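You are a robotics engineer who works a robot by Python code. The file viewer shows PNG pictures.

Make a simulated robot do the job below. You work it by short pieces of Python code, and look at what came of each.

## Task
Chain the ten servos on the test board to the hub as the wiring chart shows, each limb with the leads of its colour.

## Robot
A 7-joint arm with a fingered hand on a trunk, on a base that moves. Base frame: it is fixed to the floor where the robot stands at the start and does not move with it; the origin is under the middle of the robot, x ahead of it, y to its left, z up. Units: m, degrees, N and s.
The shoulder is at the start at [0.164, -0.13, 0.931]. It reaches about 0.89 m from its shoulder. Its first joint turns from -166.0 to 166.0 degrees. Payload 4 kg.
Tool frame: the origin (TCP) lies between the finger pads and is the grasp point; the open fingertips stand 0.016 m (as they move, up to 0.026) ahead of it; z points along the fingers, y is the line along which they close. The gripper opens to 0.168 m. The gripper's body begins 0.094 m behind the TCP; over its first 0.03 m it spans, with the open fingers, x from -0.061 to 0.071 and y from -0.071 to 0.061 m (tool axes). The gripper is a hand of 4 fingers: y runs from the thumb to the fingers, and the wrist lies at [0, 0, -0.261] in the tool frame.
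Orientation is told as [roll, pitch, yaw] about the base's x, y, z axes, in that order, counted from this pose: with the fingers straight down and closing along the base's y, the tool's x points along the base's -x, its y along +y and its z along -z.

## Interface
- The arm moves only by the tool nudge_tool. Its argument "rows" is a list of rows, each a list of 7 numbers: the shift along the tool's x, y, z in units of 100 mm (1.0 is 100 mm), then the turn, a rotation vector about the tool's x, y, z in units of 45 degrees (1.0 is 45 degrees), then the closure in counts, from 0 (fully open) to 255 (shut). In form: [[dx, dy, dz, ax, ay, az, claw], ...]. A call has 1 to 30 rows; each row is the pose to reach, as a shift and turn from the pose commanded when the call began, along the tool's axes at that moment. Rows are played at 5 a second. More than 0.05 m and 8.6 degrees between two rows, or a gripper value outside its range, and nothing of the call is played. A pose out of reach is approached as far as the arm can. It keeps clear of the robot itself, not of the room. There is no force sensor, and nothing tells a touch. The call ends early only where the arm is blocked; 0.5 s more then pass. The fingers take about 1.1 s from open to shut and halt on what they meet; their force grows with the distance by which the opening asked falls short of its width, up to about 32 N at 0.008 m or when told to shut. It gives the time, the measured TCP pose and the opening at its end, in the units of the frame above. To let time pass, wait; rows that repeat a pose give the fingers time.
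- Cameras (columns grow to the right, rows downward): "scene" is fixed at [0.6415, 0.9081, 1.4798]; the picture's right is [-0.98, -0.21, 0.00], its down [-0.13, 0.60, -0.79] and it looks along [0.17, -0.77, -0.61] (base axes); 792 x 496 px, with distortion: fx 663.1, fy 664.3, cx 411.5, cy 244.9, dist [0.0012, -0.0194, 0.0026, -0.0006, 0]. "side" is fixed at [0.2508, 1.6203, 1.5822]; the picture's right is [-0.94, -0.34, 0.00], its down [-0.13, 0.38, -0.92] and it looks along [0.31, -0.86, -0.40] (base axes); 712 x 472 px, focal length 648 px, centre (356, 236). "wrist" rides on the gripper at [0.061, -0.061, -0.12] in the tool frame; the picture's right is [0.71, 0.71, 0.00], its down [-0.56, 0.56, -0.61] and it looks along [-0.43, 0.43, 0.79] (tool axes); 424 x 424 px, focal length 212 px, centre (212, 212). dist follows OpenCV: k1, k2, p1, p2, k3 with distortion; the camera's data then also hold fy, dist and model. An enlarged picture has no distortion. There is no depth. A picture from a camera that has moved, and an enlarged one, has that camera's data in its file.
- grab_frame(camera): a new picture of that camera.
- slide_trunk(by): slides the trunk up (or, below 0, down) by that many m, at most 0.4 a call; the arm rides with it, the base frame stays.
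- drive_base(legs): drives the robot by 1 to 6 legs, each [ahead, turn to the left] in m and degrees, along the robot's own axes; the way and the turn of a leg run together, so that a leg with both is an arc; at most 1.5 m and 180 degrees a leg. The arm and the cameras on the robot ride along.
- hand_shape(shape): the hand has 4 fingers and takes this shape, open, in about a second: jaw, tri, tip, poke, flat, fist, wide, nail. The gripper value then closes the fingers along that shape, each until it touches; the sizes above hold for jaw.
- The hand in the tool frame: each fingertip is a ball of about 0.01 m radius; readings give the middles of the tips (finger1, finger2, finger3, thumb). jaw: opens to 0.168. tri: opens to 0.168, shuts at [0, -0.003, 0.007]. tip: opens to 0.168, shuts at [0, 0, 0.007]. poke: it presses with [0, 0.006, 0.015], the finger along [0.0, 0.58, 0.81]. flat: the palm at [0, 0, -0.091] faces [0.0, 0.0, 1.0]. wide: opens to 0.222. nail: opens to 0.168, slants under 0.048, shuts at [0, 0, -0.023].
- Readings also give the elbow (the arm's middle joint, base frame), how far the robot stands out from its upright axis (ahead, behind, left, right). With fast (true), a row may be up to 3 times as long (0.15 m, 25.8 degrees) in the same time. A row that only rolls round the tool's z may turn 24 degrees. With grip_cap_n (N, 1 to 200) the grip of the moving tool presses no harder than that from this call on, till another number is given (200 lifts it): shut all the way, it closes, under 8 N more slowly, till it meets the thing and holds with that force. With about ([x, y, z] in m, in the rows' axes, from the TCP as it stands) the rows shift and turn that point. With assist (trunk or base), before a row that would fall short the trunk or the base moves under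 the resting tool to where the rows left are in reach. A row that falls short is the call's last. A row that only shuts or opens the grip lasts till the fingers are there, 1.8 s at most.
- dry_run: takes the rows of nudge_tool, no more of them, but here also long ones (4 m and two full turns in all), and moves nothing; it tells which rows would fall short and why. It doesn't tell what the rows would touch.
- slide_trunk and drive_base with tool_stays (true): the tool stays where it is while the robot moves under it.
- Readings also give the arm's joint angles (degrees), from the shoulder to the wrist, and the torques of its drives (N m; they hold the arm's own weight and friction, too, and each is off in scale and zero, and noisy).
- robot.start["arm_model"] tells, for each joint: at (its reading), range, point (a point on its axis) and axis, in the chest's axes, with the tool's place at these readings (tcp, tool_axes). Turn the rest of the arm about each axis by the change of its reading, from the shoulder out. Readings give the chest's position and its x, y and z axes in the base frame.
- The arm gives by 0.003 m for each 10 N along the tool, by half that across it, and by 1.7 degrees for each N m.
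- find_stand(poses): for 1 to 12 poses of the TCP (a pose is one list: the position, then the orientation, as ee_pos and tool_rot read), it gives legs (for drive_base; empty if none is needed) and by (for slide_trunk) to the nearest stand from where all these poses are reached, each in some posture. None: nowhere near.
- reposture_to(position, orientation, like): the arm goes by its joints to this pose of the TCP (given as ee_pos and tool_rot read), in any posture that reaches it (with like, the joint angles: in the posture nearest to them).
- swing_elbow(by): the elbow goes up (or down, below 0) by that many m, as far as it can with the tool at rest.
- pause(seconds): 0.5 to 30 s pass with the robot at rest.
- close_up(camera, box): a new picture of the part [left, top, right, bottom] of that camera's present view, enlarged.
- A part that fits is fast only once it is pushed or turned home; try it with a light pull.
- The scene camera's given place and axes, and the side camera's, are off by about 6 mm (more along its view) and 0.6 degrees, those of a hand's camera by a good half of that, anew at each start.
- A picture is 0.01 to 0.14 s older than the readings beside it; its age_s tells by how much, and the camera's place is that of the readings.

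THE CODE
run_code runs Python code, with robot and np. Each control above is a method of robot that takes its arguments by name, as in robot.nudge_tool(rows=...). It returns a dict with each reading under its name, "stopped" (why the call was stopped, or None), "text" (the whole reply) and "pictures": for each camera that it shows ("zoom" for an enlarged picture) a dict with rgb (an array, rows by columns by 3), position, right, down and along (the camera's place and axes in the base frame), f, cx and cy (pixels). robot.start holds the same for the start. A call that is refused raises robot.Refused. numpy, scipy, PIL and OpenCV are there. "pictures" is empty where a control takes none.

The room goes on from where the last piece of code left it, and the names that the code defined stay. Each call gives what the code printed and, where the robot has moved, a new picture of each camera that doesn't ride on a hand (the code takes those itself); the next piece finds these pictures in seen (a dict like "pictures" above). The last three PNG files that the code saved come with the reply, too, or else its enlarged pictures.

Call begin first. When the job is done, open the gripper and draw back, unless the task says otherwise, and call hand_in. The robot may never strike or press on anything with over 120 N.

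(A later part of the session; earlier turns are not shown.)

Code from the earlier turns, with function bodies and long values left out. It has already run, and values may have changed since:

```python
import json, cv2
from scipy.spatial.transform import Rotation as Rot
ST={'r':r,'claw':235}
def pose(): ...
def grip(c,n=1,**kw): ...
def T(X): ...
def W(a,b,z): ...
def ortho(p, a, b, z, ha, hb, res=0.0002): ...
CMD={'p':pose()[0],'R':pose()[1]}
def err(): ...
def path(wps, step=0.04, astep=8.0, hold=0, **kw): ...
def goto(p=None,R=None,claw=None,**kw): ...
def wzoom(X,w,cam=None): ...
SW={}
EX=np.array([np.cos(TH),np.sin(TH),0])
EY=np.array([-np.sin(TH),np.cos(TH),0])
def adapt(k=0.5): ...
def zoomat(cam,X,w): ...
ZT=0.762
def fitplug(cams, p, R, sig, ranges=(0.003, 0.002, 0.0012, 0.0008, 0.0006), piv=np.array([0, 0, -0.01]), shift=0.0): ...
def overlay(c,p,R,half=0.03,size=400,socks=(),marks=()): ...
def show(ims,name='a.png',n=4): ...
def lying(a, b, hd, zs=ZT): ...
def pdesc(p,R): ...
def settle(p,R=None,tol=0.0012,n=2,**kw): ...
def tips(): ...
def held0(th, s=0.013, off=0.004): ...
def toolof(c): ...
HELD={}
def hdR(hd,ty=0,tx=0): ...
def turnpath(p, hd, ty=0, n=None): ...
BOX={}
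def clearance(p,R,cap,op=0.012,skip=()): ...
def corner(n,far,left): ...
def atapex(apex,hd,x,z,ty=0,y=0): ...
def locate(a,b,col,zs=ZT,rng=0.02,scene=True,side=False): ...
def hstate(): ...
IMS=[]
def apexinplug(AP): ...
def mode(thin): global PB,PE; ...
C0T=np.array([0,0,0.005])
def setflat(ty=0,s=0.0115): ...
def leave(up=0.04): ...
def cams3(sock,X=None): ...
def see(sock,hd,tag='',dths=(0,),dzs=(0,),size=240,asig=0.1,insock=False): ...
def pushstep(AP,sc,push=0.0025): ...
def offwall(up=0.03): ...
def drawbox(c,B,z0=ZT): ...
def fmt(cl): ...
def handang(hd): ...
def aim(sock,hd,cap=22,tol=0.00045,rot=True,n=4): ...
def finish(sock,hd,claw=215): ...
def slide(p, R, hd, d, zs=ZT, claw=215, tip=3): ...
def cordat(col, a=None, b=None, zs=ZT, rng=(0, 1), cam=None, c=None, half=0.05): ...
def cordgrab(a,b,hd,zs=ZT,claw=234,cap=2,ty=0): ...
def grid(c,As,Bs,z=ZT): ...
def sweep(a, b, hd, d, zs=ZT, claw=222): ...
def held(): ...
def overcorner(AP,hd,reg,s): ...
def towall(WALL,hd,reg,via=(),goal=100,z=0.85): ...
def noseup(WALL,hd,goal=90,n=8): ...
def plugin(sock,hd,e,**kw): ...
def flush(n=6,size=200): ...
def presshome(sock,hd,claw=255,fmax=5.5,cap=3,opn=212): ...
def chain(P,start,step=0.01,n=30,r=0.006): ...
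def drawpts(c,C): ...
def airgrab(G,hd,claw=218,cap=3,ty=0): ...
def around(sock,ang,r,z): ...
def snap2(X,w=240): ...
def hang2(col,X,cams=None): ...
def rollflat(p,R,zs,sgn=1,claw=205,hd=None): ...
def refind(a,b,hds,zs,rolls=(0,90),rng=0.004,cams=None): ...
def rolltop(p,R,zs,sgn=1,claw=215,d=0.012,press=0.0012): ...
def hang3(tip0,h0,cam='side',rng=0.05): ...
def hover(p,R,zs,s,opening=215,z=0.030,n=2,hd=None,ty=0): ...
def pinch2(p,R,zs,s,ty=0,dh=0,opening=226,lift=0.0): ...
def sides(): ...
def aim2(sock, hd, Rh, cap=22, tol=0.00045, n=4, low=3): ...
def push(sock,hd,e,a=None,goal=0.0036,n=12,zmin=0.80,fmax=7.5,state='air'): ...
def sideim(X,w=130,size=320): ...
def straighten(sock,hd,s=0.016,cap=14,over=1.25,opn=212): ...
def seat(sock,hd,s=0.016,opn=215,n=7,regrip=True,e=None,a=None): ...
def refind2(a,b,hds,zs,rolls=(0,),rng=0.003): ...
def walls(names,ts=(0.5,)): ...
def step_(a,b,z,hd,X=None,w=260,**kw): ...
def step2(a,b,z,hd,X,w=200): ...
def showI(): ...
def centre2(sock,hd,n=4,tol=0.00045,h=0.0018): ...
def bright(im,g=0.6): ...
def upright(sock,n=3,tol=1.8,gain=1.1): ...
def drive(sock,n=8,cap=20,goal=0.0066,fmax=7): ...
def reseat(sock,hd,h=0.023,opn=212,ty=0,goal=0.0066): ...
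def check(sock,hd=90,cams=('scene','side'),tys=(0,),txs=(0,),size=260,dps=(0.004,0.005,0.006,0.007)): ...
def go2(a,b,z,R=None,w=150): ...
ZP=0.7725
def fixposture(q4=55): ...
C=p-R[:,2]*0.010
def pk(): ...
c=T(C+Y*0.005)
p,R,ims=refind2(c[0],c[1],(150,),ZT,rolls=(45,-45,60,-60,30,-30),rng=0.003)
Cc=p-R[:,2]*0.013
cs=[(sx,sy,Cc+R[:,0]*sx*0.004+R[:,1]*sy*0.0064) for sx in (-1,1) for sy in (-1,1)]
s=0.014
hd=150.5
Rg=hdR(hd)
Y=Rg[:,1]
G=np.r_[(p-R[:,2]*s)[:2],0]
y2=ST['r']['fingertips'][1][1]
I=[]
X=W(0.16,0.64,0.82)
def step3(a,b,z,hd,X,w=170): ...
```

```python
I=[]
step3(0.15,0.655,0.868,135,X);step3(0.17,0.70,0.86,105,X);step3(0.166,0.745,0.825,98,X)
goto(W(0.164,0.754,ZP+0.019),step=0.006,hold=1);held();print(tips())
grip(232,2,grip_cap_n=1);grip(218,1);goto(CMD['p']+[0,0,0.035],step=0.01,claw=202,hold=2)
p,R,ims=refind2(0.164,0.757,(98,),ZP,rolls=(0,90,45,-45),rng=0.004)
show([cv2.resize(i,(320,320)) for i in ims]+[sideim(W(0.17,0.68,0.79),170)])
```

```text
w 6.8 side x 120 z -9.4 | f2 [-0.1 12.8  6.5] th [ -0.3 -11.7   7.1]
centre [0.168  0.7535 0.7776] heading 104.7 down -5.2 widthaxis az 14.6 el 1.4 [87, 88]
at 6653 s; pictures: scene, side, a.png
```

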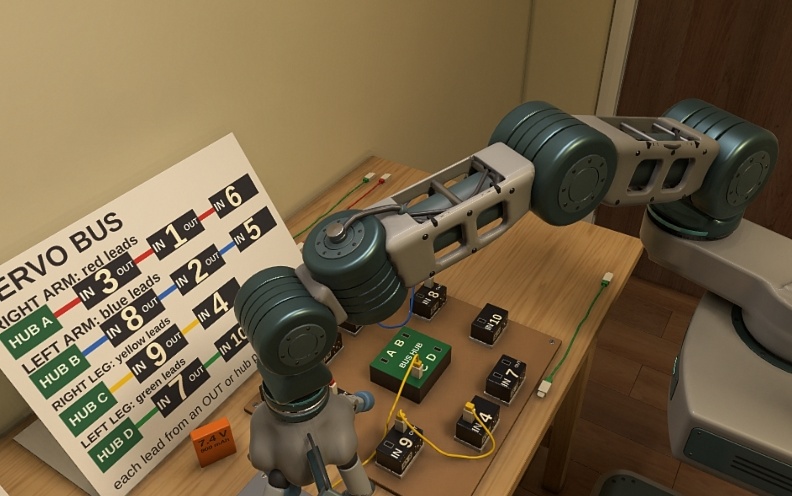

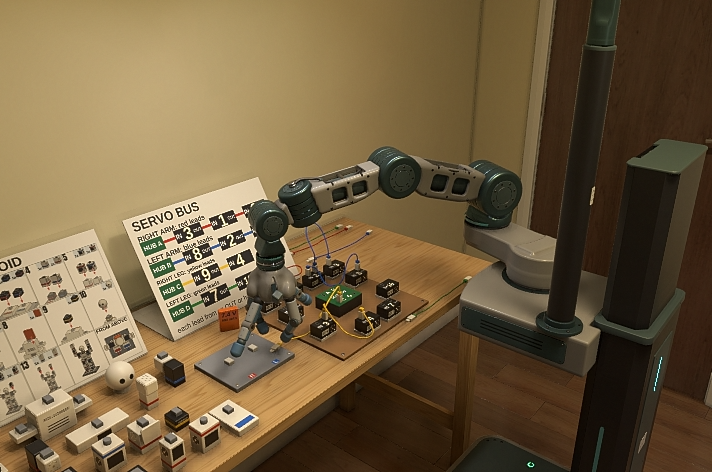

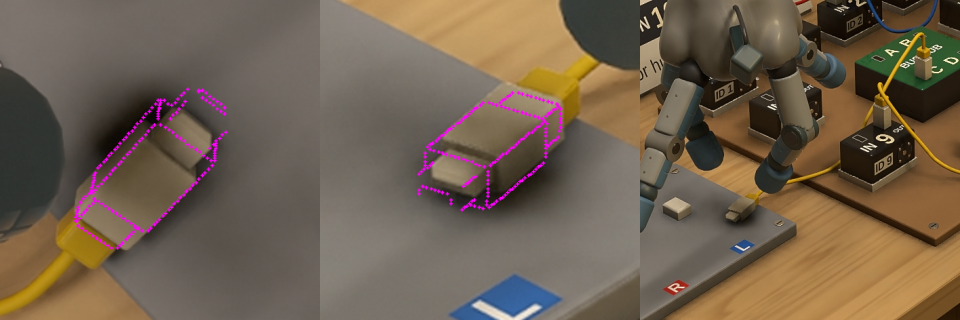

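```python
def refit3(a,b,hd,zs,pitches=(0,-10,10),rng=0.003):
    X=W(a,b,zs+0.005);cams=[wzoom(X,90),zoomat('side',X,90)];res=[]
    for pit in pitches:
        for da in (-rng,0,rng):
            for db in (-rng,0,rng):
                p,R=lying(a+da,b+db,hd,zs+abs(pit)*0.00015);c=p-R[:,2]*0.00975;R=R@Rot.from_euler('y',pit,degrees=True).as_matrix();p=c+R[:,2]*0.00975
                res.append(fitplug(cams,p,R,[0.002,0.003,0.003,0.15,0.1,0.1],ranges=(0.002,0.0012,0.0008),shift=0.001))
    p,R,q,x=max(res,key=lambda o:sum(o[2]));print(pdesc(p,R),q);return p,R,[overlay(c,p,R,size=300,half=0.028) for c in cams]
p,R,ims=refit3(0.169,0.748,103,ZP);show(ims)
```

```text
centre [0.1693 0.7483 0.777 ] heading 101.1 down 1.3 widthaxis az 11.1 el 0.6 [149, 131]
at 6653 s; pictures: a.png
```

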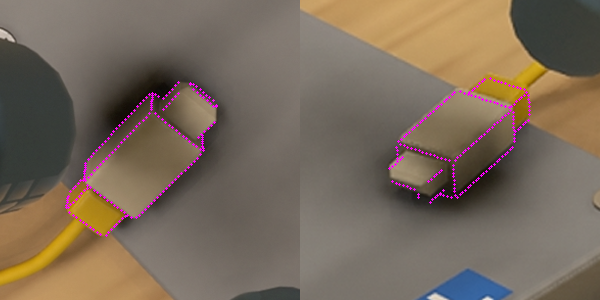

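```python
s=0.014;mode(False)
pl=BOX.pop('plate')
try: pinch2(p,R,ZP,s,dh=-1,lift=0.012)
finally: BOX['plate']=pl
I=[];AP=corner('s9',0,1);hd=138
def step4(a,b,z,hd):
    path(turnpath(W(a,b,z),hd),step=0.006,astep=3,hold=1)
    I.append([cv2.resize(wzoom(pose()[0]+pose()[1]@[-0.005,0,0.012],130)['rgb'],(260,260)),sideim(X,170,260)]);print(tips());held()
try:
    step4(0.172,0.73,0.83,102)
    step4(0.178,0.705,0.858,106)
    step4(0.182,0.67,0.872,118)
    step4(0.15,0.657,0.862,135)
    step4(0.112,0.657,0.845,138)
finally: showI()
```

```text
{'rear': (16.2, 's3'), 'pinch': (11.5, 'studL'), 'front': (26.3, 'table')}
pinch [-0.1 -0.1  1.7 -0.1  0.1  0.1] 0.3 w 16.5 side x 122 z -11.5 | f2 [ 0.  15.7  6.3] th [  0.  -15.    6.3]
  up w 16.5 side x 122 z -11.5 | f2 [ 0.  15.7  6.3] th [  0.  -15.    6.3]
  up w 16.5 side x 122 z -11.5 | f2 [ 0.  15.7  6.3] th [  0.  -15.    6.3]
  up w 16.5 side x 122 z -11.5 | f2 [ 0.  15.7  6.3] th [  0.  -15.    6.3]
  up w 16.2 side x 122 z -11.5 | f2 [ 0.  15.7  6.3] th [  0.  -15.    6.3]
  up w 6.6 side x 124 z -12.4 | f2 [-0.2 14.6  7.2] th [  0.6 -14.4   7.2]
w 10.1 side x 121 z -10.2 | f2 [-0.2 14.6  7.2] th [  0.6 -14.4   7.2]
w 0.0 side x 123 z -10.9 | f2 [0.3 8.6 6.3] th [ 0.4 -8.1  6.9]
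Traceback (most recent call last):
  File "code304", line 12, in <module>
    step4(0.178,0.705,0.858,106)
    ~~~~~^^^^^^^^^^^^^^^^^^^^^^^
  File "code304", line 9, in step4
    I.append([cv2.resize(wzoom(pose()[0]+pose()[1]@[-0.005,0,0.012],130)['rgb'],(260,260)),sideim(X,170,260)]);print(tips());held()
                                                                                                                             ~~~~^^
  File "code162", line 2, in held
    if ST['r']['grip_width']<0.004: raise RuntimeError('dropped')
                                    ^^^^^^^^^^^^^^^^^^^^^^^^^^^^^
RuntimeError: dropped
at 6670 s; pictures: scene, side, a.png
```

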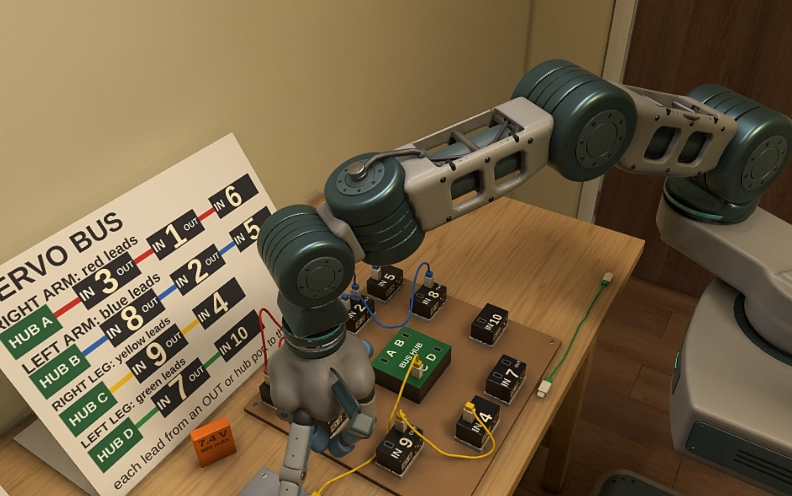

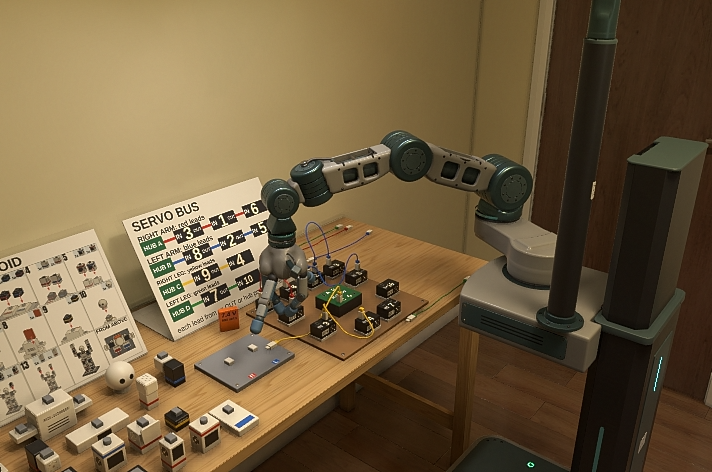

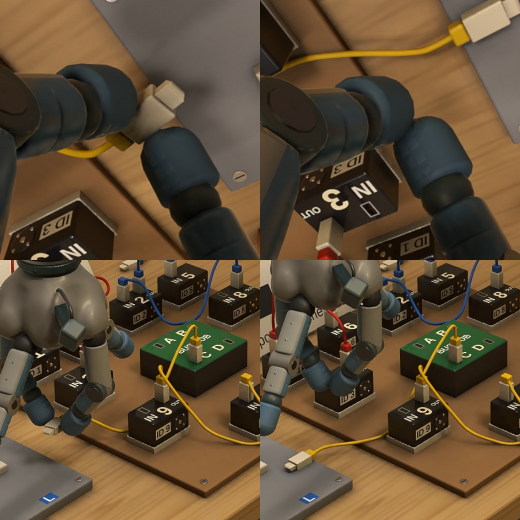

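```python
grip(200,1);settle(W(0.15,0.745,0.83),hdR(100),claw=200,step=0.015);ST['hd']=100
p,R,ims=locate(0.165,0.752,'yellow',zs=ZP,rng=0.02,scene=False)
c=T(p-R[:,2]*0.00975);zz=R[:,2];h=np.degrees(np.arctan2(zz@EY,zz@EX))
p,R,ims=refit3(c[0],c[1],h,ZP,pitches=(0,))
settle(W(0.12,0.725,0.83),hdR(120),step=0.015);ST['hd']=120
c_=wzoom(W(0.125,0.73,ZP),110)
def gridmap(c_,z,a,b,half=0.02,res=0.0001):
    m=ortho(c_,a,b,z,half,half,res).copy();n=m.shape[0]
    for k in range(-3,4):
        x=int((half-k*0.005)/res);cv2.line(m,(x,0),(x,n),(0,255,255) if k==0 else (90,140,140),1);cv2.line(m,(0,x),(n,x),(0,255,255) if k==0 else (90,140,140),1)
    return m
show([cv2.resize(i,(400,400)) for i in ims]+[cv2.resize(gridmap(c_,ZP,0.125,0.73),(400,400)),cv2.resize(gridmap(zoomat('side',W(0.125,0.73,ZP),100),ZP,0.125,0.73),(400,400))])
for hd_ in (112,118,124):
    Rg=hdR(hd_,0,-19);pl=BOX.pop('plate');print(hd_,fmt(clearance(W(0.125,0.73,ZP)-Rg@[-0.002,0,0.0125],Rg,2)));BOX['plate']=pl
```

```text
guess 1.45 0.1838 0.7448 90
centre [0.1853 0.7448 0.7748] heading 88.6 down 2.0 widthaxis az -1.3 el 3.4 [166]
centre [0.1845 0.7452 0.7761] heading 89.6 down 0.5 widthaxis az -0.4 el 2.2 [159, 130]
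112 {'rear': (-6.5, 's9'), 'front': (19.7, 'table')}
118 {'rear': (2.9, 's9'), 'front': (19.7, 'table')}
124 {'rear': (10.6, 's9'), 'front': (19.7, 'table')}
at 6674 s; pictures: scene, side, a.png
```

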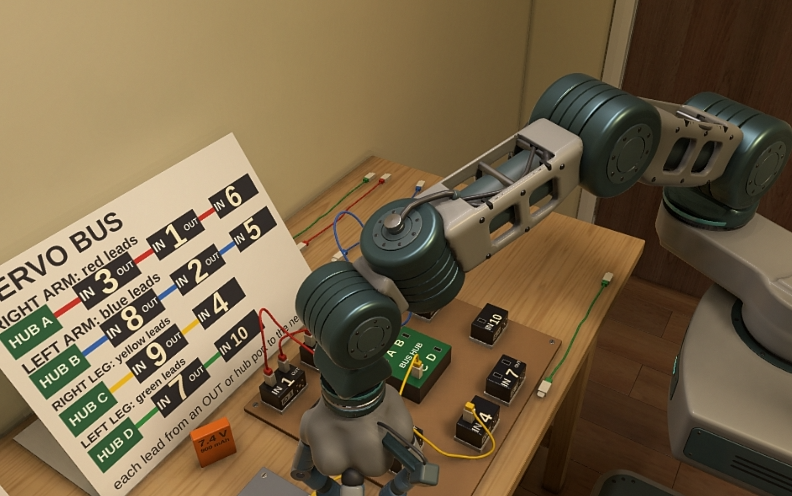

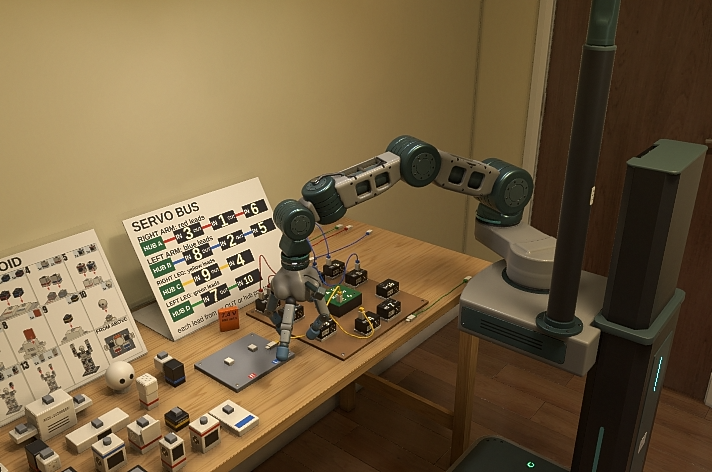

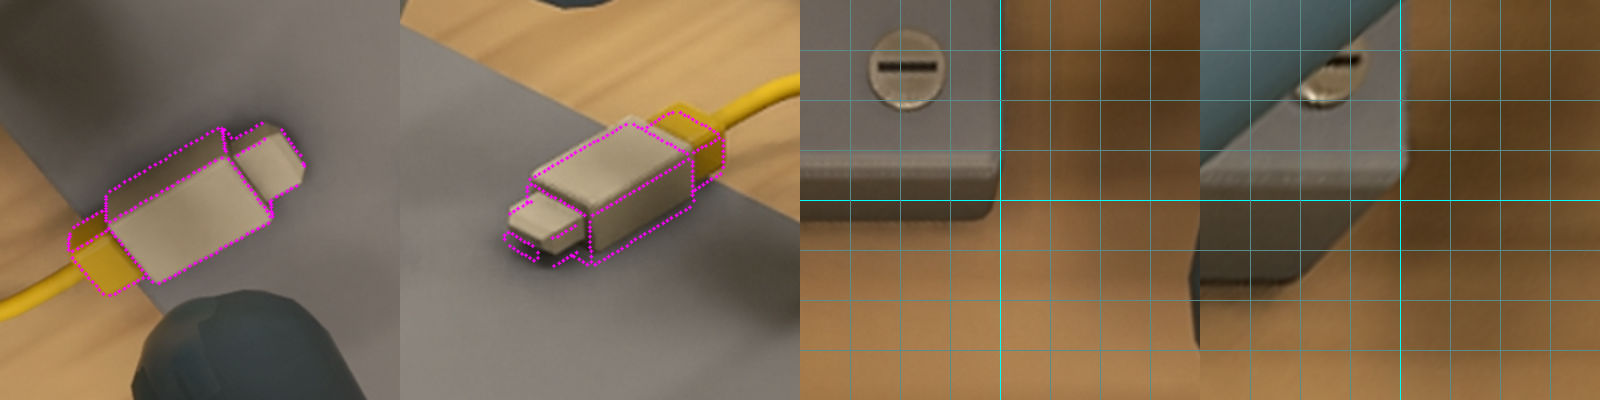

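```python
def gap(): f=ST['r']['fingertips'];return f[1][1]-f[3][1]
def pinch2(p,R,zs,s,ty=0,dh=0,opening=226,lift=0.0,skip=()):
    z=R[:,2];h=np.degrees(np.arctan2(z@EY,z@EX))+dh;h+=360*round((ST['hd']-h)/360);ST['hd']=h
    Rg=hdR(h,ty);G=np.r_[(p-z*s)[:2],0]-Rg@[0,0,0.008]*[1,1,0]
    cl=clearance(G+[0,0,zs+0.0155],Rg,1,0.02,skip=skip);print(fmt(cl))
    if min([v[0] for v in cl.values()]+[9])<-0.6: raise RuntimeError('no room')
    if CMD['p'][2]>zs+0.05: goto(G+[0,0,CMD['p'][2]],Rg,claw=opening,grip_cap_n=1)
    if CMD['p'][2]>zs+0.027: settle(G+[0,0,zs+0.027],Rg,claw=opening,tol=0.001,grip_cap_n=1,step=0.012)
    goto(G+[0,0,zs+0.0195],Rg,opening,step=0.005,hold=1,grip_cap_n=1);adapt(0.6)
    goto(G+[0,0,zs+0.0195],claw=232,hold=2)
    goto(G+[0,0,zs+0.0145],step=0.0025,hold=1);e=err()
    goto(G+[0,0,zs+0.0156],hold=1)
    grip(255,3,grip_cap_n=1);print('pinch',np.round(e,1),np.round(err()[2],1),tips())
    for i in range(4):
        if gap()<0.0319: break
        goto(CMD['p']+[0,0,0.0004],hold=2);print('  up',tips())
    if gap()>=0.0325: raise RuntimeError('not closed')
    ST['cap']=1;setflat(ty,s)
    if lift: goto(CMD['p']+[0,0,lift],step=0.004,hold=1);held();print('lifted',tips())
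def look(dths=(0,),dxs=(0,),tag='',marks=(),socks=(),scene=True,size=200):
    p,R=pose();X=p+R@[0.004,0,0.012];k=ST.get('reg')
    if k: cs=cams3(k,X)
    else: cs=[wzoom(X,105),zoomat('side',X,100)]
    pt,Rt=toolof(cs[0]);res=[]
    for dth in dths:
      for dx in dxs:
        Q=Rot.from_euler('y',-dth,degrees=True).as_matrix()
        p,R=C0T+Q@(HELD['p']-C0T),Q@HELD['R'];p=p+R[:,0]*dx
        G=p+R[:,2]*((C0T-p)@R[:,2]);p=p-[0,0.6*(G[1]-0.0004),0]
        res.append(fitplug(cs,pt+Rt@p,Rt@R,[0.002,0.0008,0.002,0.07,0.15,0.07],ranges=(0.002,0.0013,0.0009,0.0007),shift=0.0005 if k else 0.001))
    p,R,q,x=max(res,key=lambda o:o[2][0]+(1.3 if k else 0.6)*sum(o[2][1:]))
    HELD['p'],HELD['R'],HELD['q']=Rt.T@(p-pt),Rt.T@R,q;HELD['pt'],HELD['Rt']=pt,Rt
    h=hstate();print(tag,'piv %.0f s %.1f off %.1f lean %.0f tw %.0f y %.1f'%(h[0],h[1]*1000,h[2]*1000,h[3],h[4],h[5]*1000),q,'w %.1f'%(ST['r']['grip_width']*1000),'' if (not k or ST['dw'] is not None) else 'NOREG',end=' ')
    if len(marks): print('apex',np.round(apexinplug(marks[0])[1]*1000,1),end='')
    print()
    IMS.append([overlay(c,p,R,size=size,half=0.025,marks=marks,socks=socks) for c in cs]);ST['cs']=cs
    return p,R
BOX['plate']=(0.1285,0.268,0.73,0.90,0.7725);s=0.014
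G=np.r_[(p-R[:,2]*s)[:2],0];path(turnpath(G+[0,0,0.83],94));settle(G+[0,0,ZP+0.036],hdR(94),claw=217,step=0.01,grip_cap_n=1)
p,R,ims=refit3(0.1845,0.7452,90,ZP,pitches=(0,),rng=0.002)
pinch2(p,R,ZP,s,dh=4,lift=0.008,skip=('plate',))
AP=W(0.1295,0.731,ZP);hd=125;Rg=hdR(hd,0,-19);ST['reg']=None;IMS.clear()
goto(W(0.16,0.738,ZP+0.025),hdR(108),step=0.006,astep=3);held()
goto(AP-Rg@[-0.002,0,0.0235],Rg,step=0.006,astep=3,hold=2);ST['hd']=hd;held()
look((0,-10,10,-20),(0,0.002,-0.002),tag='over',marks=[AP],size=300);flush(1,300);print(ST['r']['joint angles'],np.round(err(),1))
```

```text
centre [0.1841 0.7463 0.777 ] heading 89.2 down 0.7 widthaxis az -0.8 el -1.0 [126, 122]
{'rear': (16.7, 's3'), 'pinch': (13.2, 'studL'), 'front': (22.9, 'studR')}
pinch [ 0.8  0.6  2.4 -0.2  0.2  0.1] 1.7 w 11.5 side x 124 z -11.7 | f2 [ 0.2 14.   5.7] th [  0.2 -15.1   5.2]
lifted w 11.6 side x 122 z -10.4 | f2 [ 0.8 14.9  7.2] th [  0.2 -15.1   5.2]
over piv 2 s 12.0 off 10.0 lean 2 tw 1 y -1.1 [114, 39] w 11.6  apex [ -7.4  -0.8 -13. ]
[40.6, -112.5, 59.4, 67.0, 14.2, 37.7, 27.0] [-0.2  0.1 -0.3  0.3 -0.   0. ]
at 6689 s; pictures: scene, side, a.png
```

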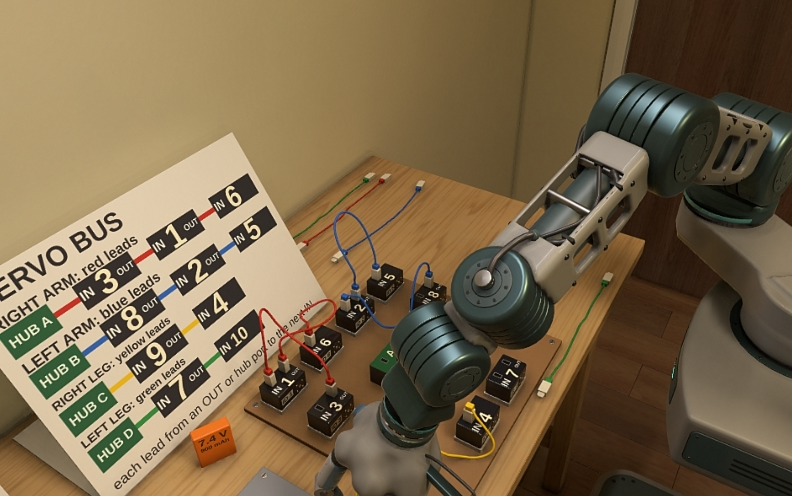

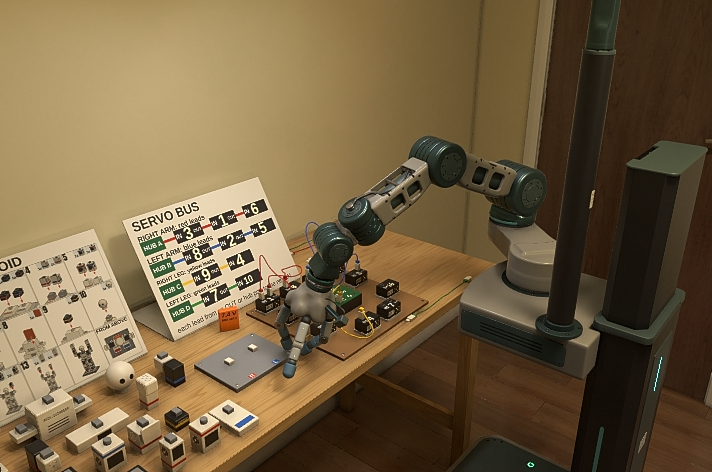

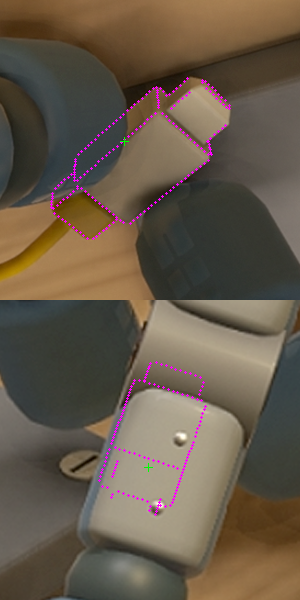

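```python
I=[]
for z_ in (0.017,0.015,0.0135,0.012):
    goto(AP-Rg@[-0.0015,0,z_],step=0.002,hold=1);print(z_,np.round(err()[:3],1),tips());I.append(cv2.resize(wzoom(pose()[0]+Rg@[0.004,0,0.012],105)['rgb'],(260,260)))
grip(255,2,grip_cap_n=2);print(tips())
goto(CMD['p']+[0,0,0.012],step=0.004,hold=1);held()
goto(W(0.135,0.725,0.82),hdR(120),step=0.006,astep=3,hold=1);ST['hd']=120;held()
HELD['p'],HELD['R']=held0(0,0.014,0.004);look((0,-10,10,20),(0,0.002,-0.002),tag='seated',size=260)
show(I+IMS[-1],n=6);IMS.clear();print(tips())
```

```text
0.017 [-1.1  1.1 -1. ] w 11.6 side x 122 z -10.4 | f2 [ 0.8 14.9  7.2] th [  0.2 -15.1   5.2]
0.015 [-0.6 -0.  -0.5] w 11.6 side x 122 z -10.4 | f2 [ 0.8 14.9  7.2] th [  0.2 -15.1   5.2]
0.0135 [-1.5  0.3 -0.7] w 11.6 side x 122 z -10.4 | f2 [ 0.8 14.9  7.2] th [  0.2 -15.1   5.2]
0.012 [ 0.2 -0.4  0.1] w 11.7 side x 122 z -10.4 | f2 [-0.1 15.1  4.9] th [  0.2 -15.1   5.2]
w 10.6 side x 118 z -7.6 | f2 [-1.  13.6  5.9] th [ -0.5 -13.9   5.4]
seated piv 8 s 12.7 off 4.0 lean -1 tw 0 y -0.6 [125, 104] w 10.5  
w 10.5 side x 116 z -5.8 | f2 [ 0.9 13.2  6.3] th [ -0.5 -13.9   5.4]
at 6696 s; pictures: scene, side, a.png
```

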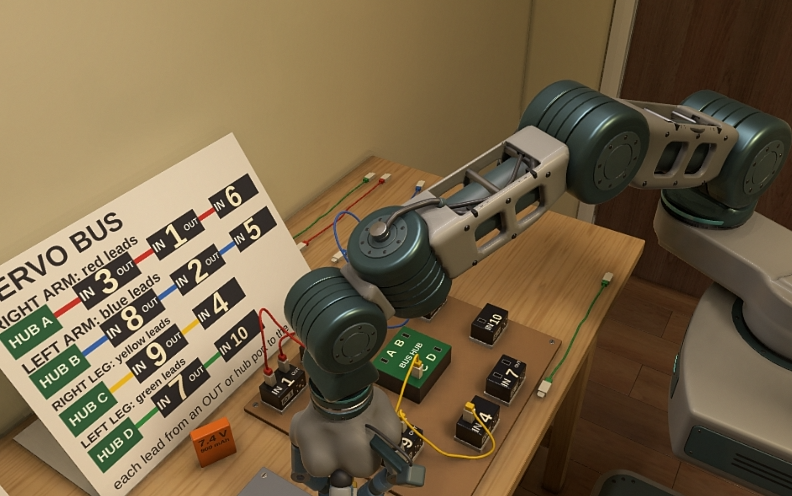

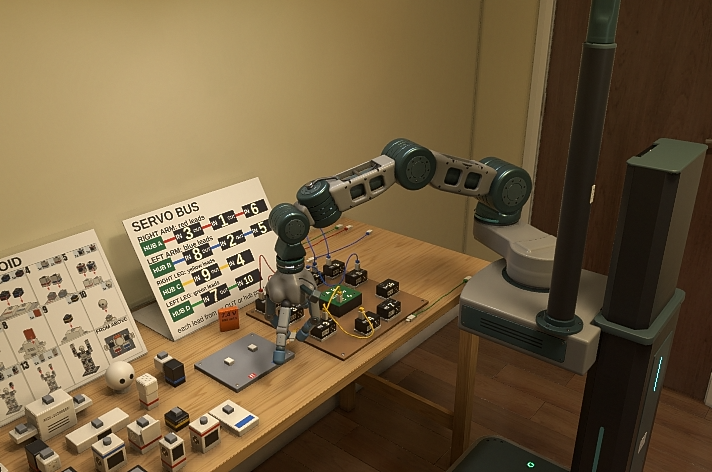

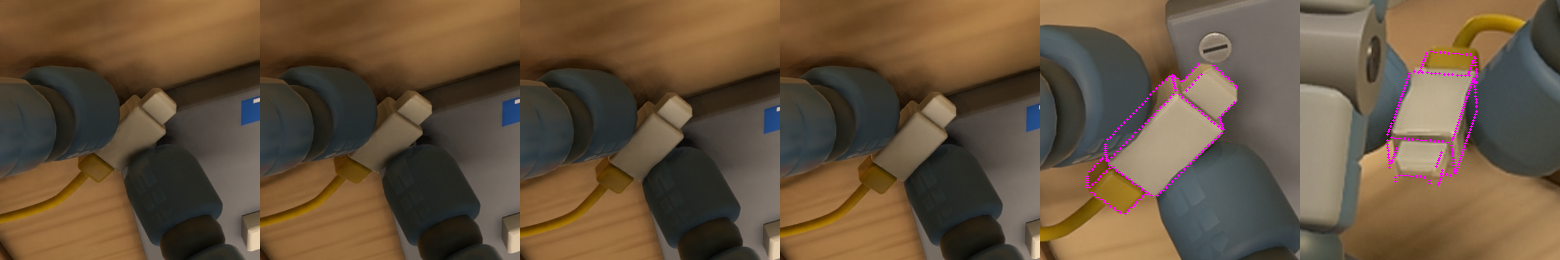

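```python
ST['cap']=2;I=[];AP=corner('s9',0,1);hd=138
try:
    step4(0.165,0.705,0.858,110)
    step4(0.178,0.67,0.872,118)
    step4(0.15,0.657,0.862,135)
    step4(0.112,0.657,0.842,138)
    ST['reg']='9i';settle(*atapex(AP,hd,-0.004,0.0235),tol=0.001,step=0.006);held()
    IMS.clear();look((0,10,-10,-20),(0,0.002,-0.002),tag='over',marks=[AP],size=260)
finally: show([i[0] for i in I]+[i[1] for i in I],'b.png',n=len(I));flush(1,260)
```

```text
w 10.5 side x 116 z -5.8 | f2 [ 0.9 13.2  6.3] th [ -0.5 -13.9   5.4]
w 11.0 side x 116 z -5.8 | f2 [-0.4 13.7  6.1] th [ -0.5 -13.9   5.4]
w 11.1 side x 116 z -5.8 | f2 [-0.4 13.7  6.1] th [ -0.5 -13.9   5.4]
w 11.1 side x 116 z -5.8 | f2 [-0.4 13.7  6.1] th [ -0.5 -13.9   5.4]
over piv 20 s 13.4 off 2.1 lean -1 tw -0 y 0.1 [119, 83, 36] w 11.3  apex [-17.6   0.1 -11.1]
at 6707 s; pictures: scene, side, b.png, a.png
```

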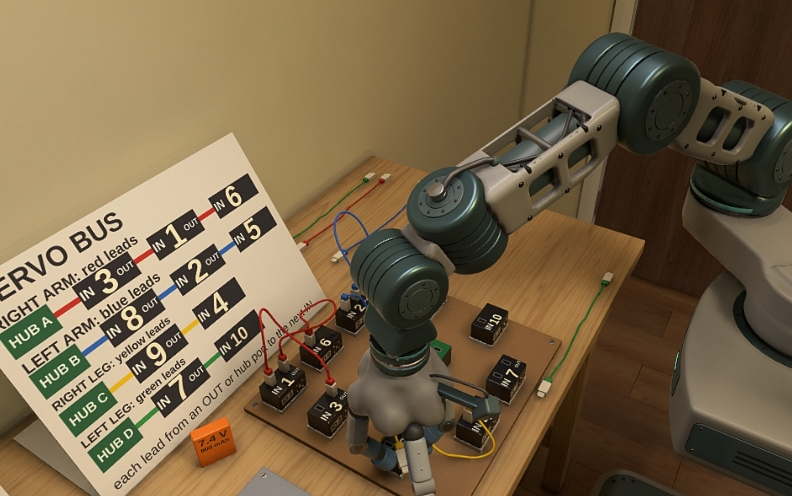

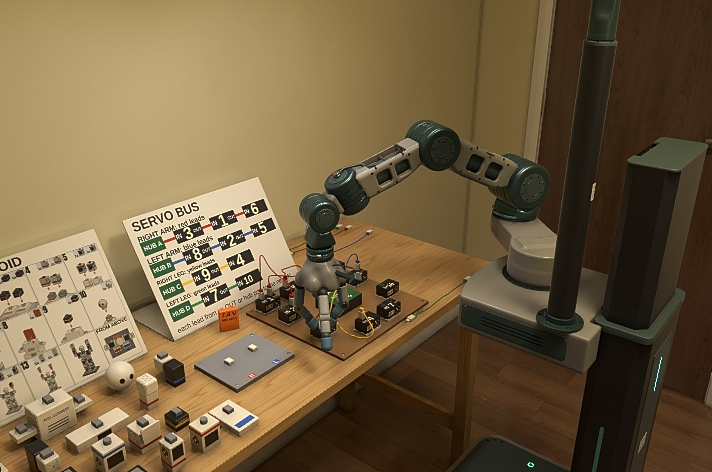

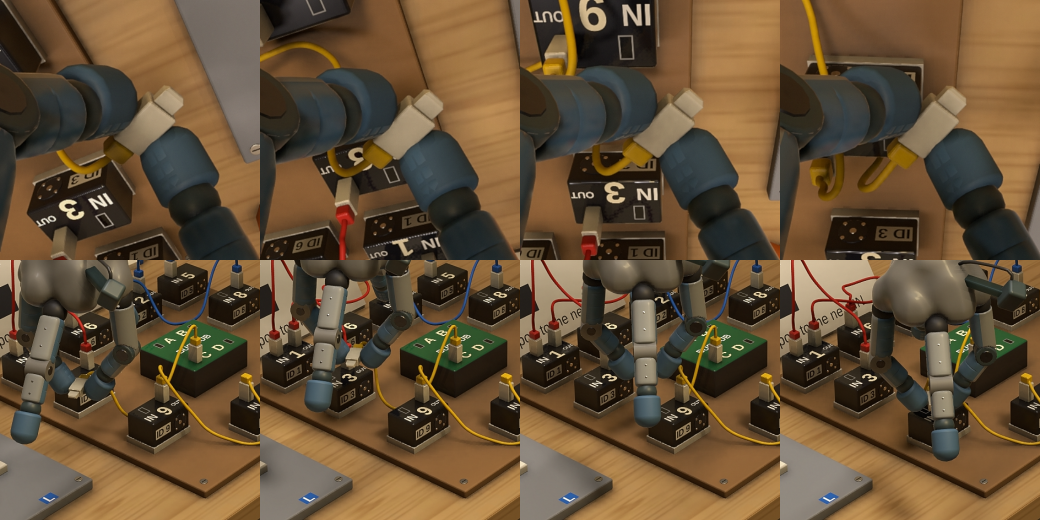

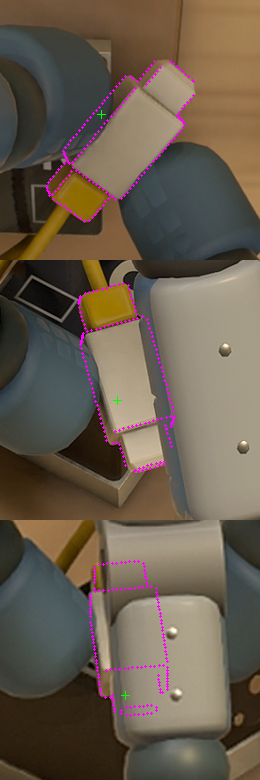

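```python
try:
    grip(255,2,grip_cap_n=3);ST['cap']=3
    for i in range(6):
        th,s_,off=hstate()[:3]
        if th>72 or (off<-0.0012 and th>35): break
        pushstep(AP,0.0255,0.003)
finally: flush(8)
```

```text
push 26 piv 36 s 13.3 off 1.3 lean -1 tw -1 y 0.2 [95, 58, 30] w 10.8  apex [ -2.9   0.2 -24.7]
push 26 piv 40 s 12.9 off -0.5 lean -4 tw 6 y 0.3 [76, 51, 39] w 11.4  apex [ -1.8  -1.4 -25.1]
push 26 piv 50 s 13.4 off 0.7 lean -3 tw 0 y -0.3 [108, 73, 28] w 9.5  apex [ -3.4   0.2 -25.8]
push 26 piv 63 s 13.5 off -0.1 lean -2 tw -2 y 0.2 [124, 93, 24] w 9.2  apex [ -3.3   0.  -25.6]
push 26 piv 75 s 13.2 off -1.4 lean -2 tw -1 y 1.0 [68, 81, 34] w 8.9  apex [ -2.9   0.1 -25.8]
at 6716 s; pictures: scene, side, a.png
```

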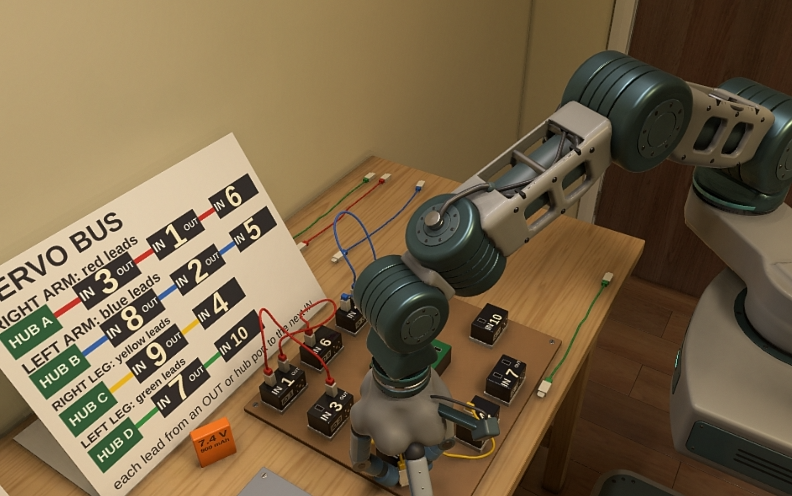

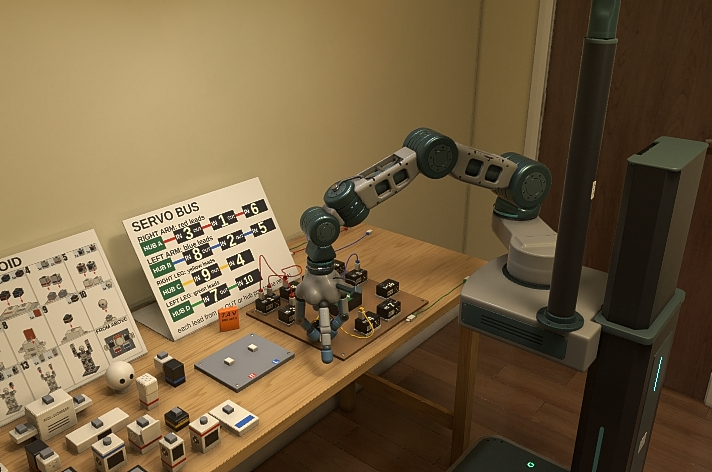

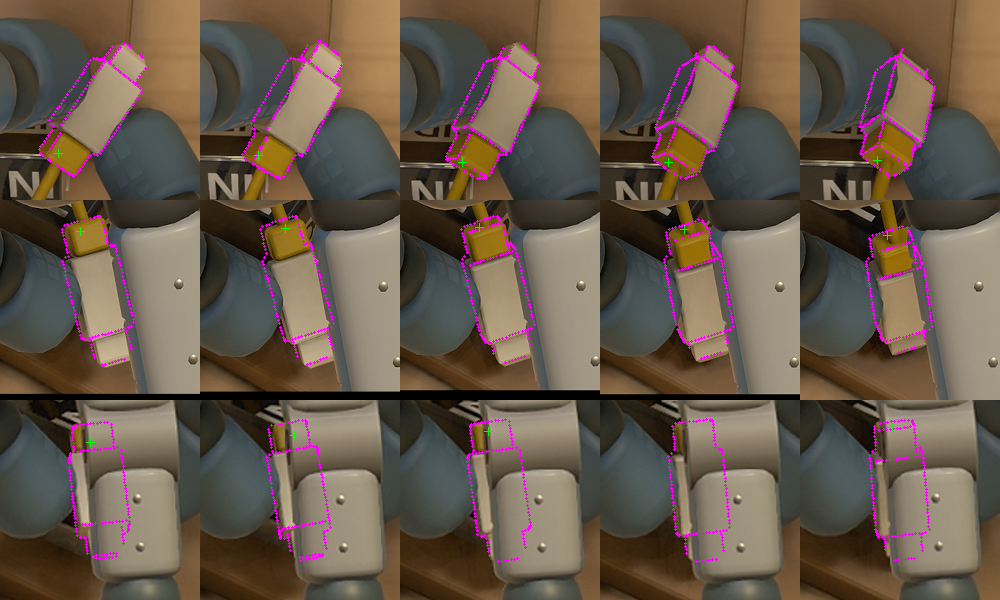

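```python
leave(0.05);held();I=[]
step4(0.14,0.675,0.855,120);step4(0.18,0.70,0.845,95)
WALL=W(0.185,0.7305,ZP-0.001);hd=90
try: towall(WALL,hd,None,goal=99,z=0.825)
finally: flush(8)
print(ST['r']['joint angles'])
```

```text
w 9.8 side x 111 z -2.4 | f2 [-0.8 14.2  6.7] th [  0.1 -13.5   5.8]
w 9.8 side x 111 z -2.4 | f2 [-0.8 14.2  6.7] th [  0.1 -13.5   5.8]
carried piv 68 s 14.3 off 0.3 lean 0 tw 1 y 0.4 [88, 91] w 7.6  
wall piv 68 s 14.2 off 0.1 lean 1 tw 1 y 0.6 [81, 100] w 7.6  
down piv 68 s 13.8 off -0.1 lean -1 tw -0 y -0.4 [88, 102] w 9.1  
nose piv 82 s 13.7 off -0.3 lean -2 tw 2 y -0.2 [84, 82] w 9.1  
     wall [ 5.3  1.1 21.6] nose [ 5.5 -0.5 23.9]
nose piv 98 s 13.3 off -0.2 lean -3 tw 2 y -0.1 [59, 72] w 9.2  
     wall [ 0.   0.4 21.7] nose [-0.2 -0.7 24.3]
after piv 88 s 13.4 off -0.7 lean -5 tw 4 y 0.4 [62, 79] w 9.2  
[20.4, -79.7, 71.9, 42.9, 0.1, 65.4, 59.6]
at 6733 s; pictures: scene, side, a.png
```

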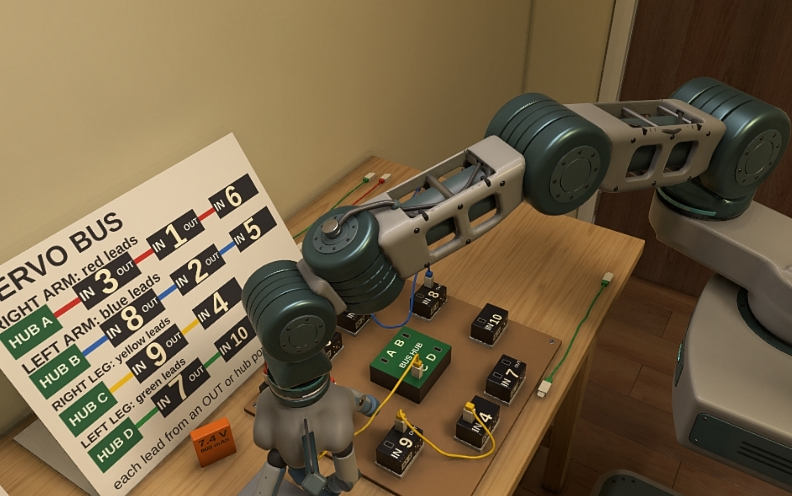

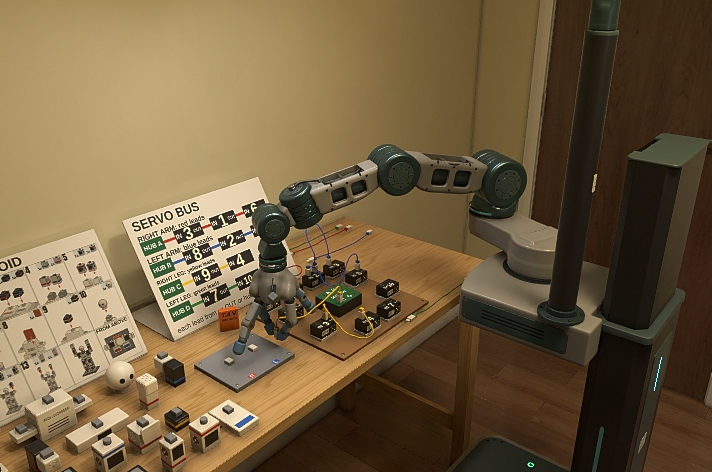

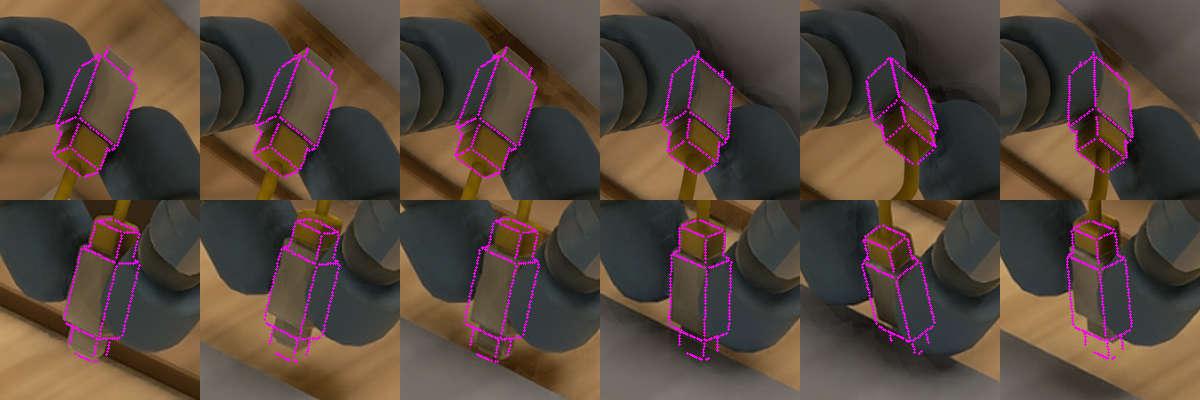

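```python
grip(255,3,grip_cap_n=8);I=[];X=W(0.16,0.62,0.83);sock,hd='9i',90
try:
    go2(0.183,0.70,0.878,hdR(90))
    go2(0.135,0.69,0.88)
    go2(0.137,0.66,0.875)
    settle(SW[sock]+[0,0,0.058],step=0.006);I.append(snap2(X,210))
finally: show([i[0] for i in I]+[i[1] for i in I],'b.png',n=len(I))
IMS.clear();e,a=see(sock,hd,dths=(0,-8,8));flush(1,260)
```

```text
tip [-1.9 -0.1 33.1] ang [ 1.6 -1.1  2.2] | piv 91 s 11.9 off -0.7 [77, 88, 89] errz -0.2 w 9.3
at 6742 s; pictures: scene, side, b.png, a.png
```

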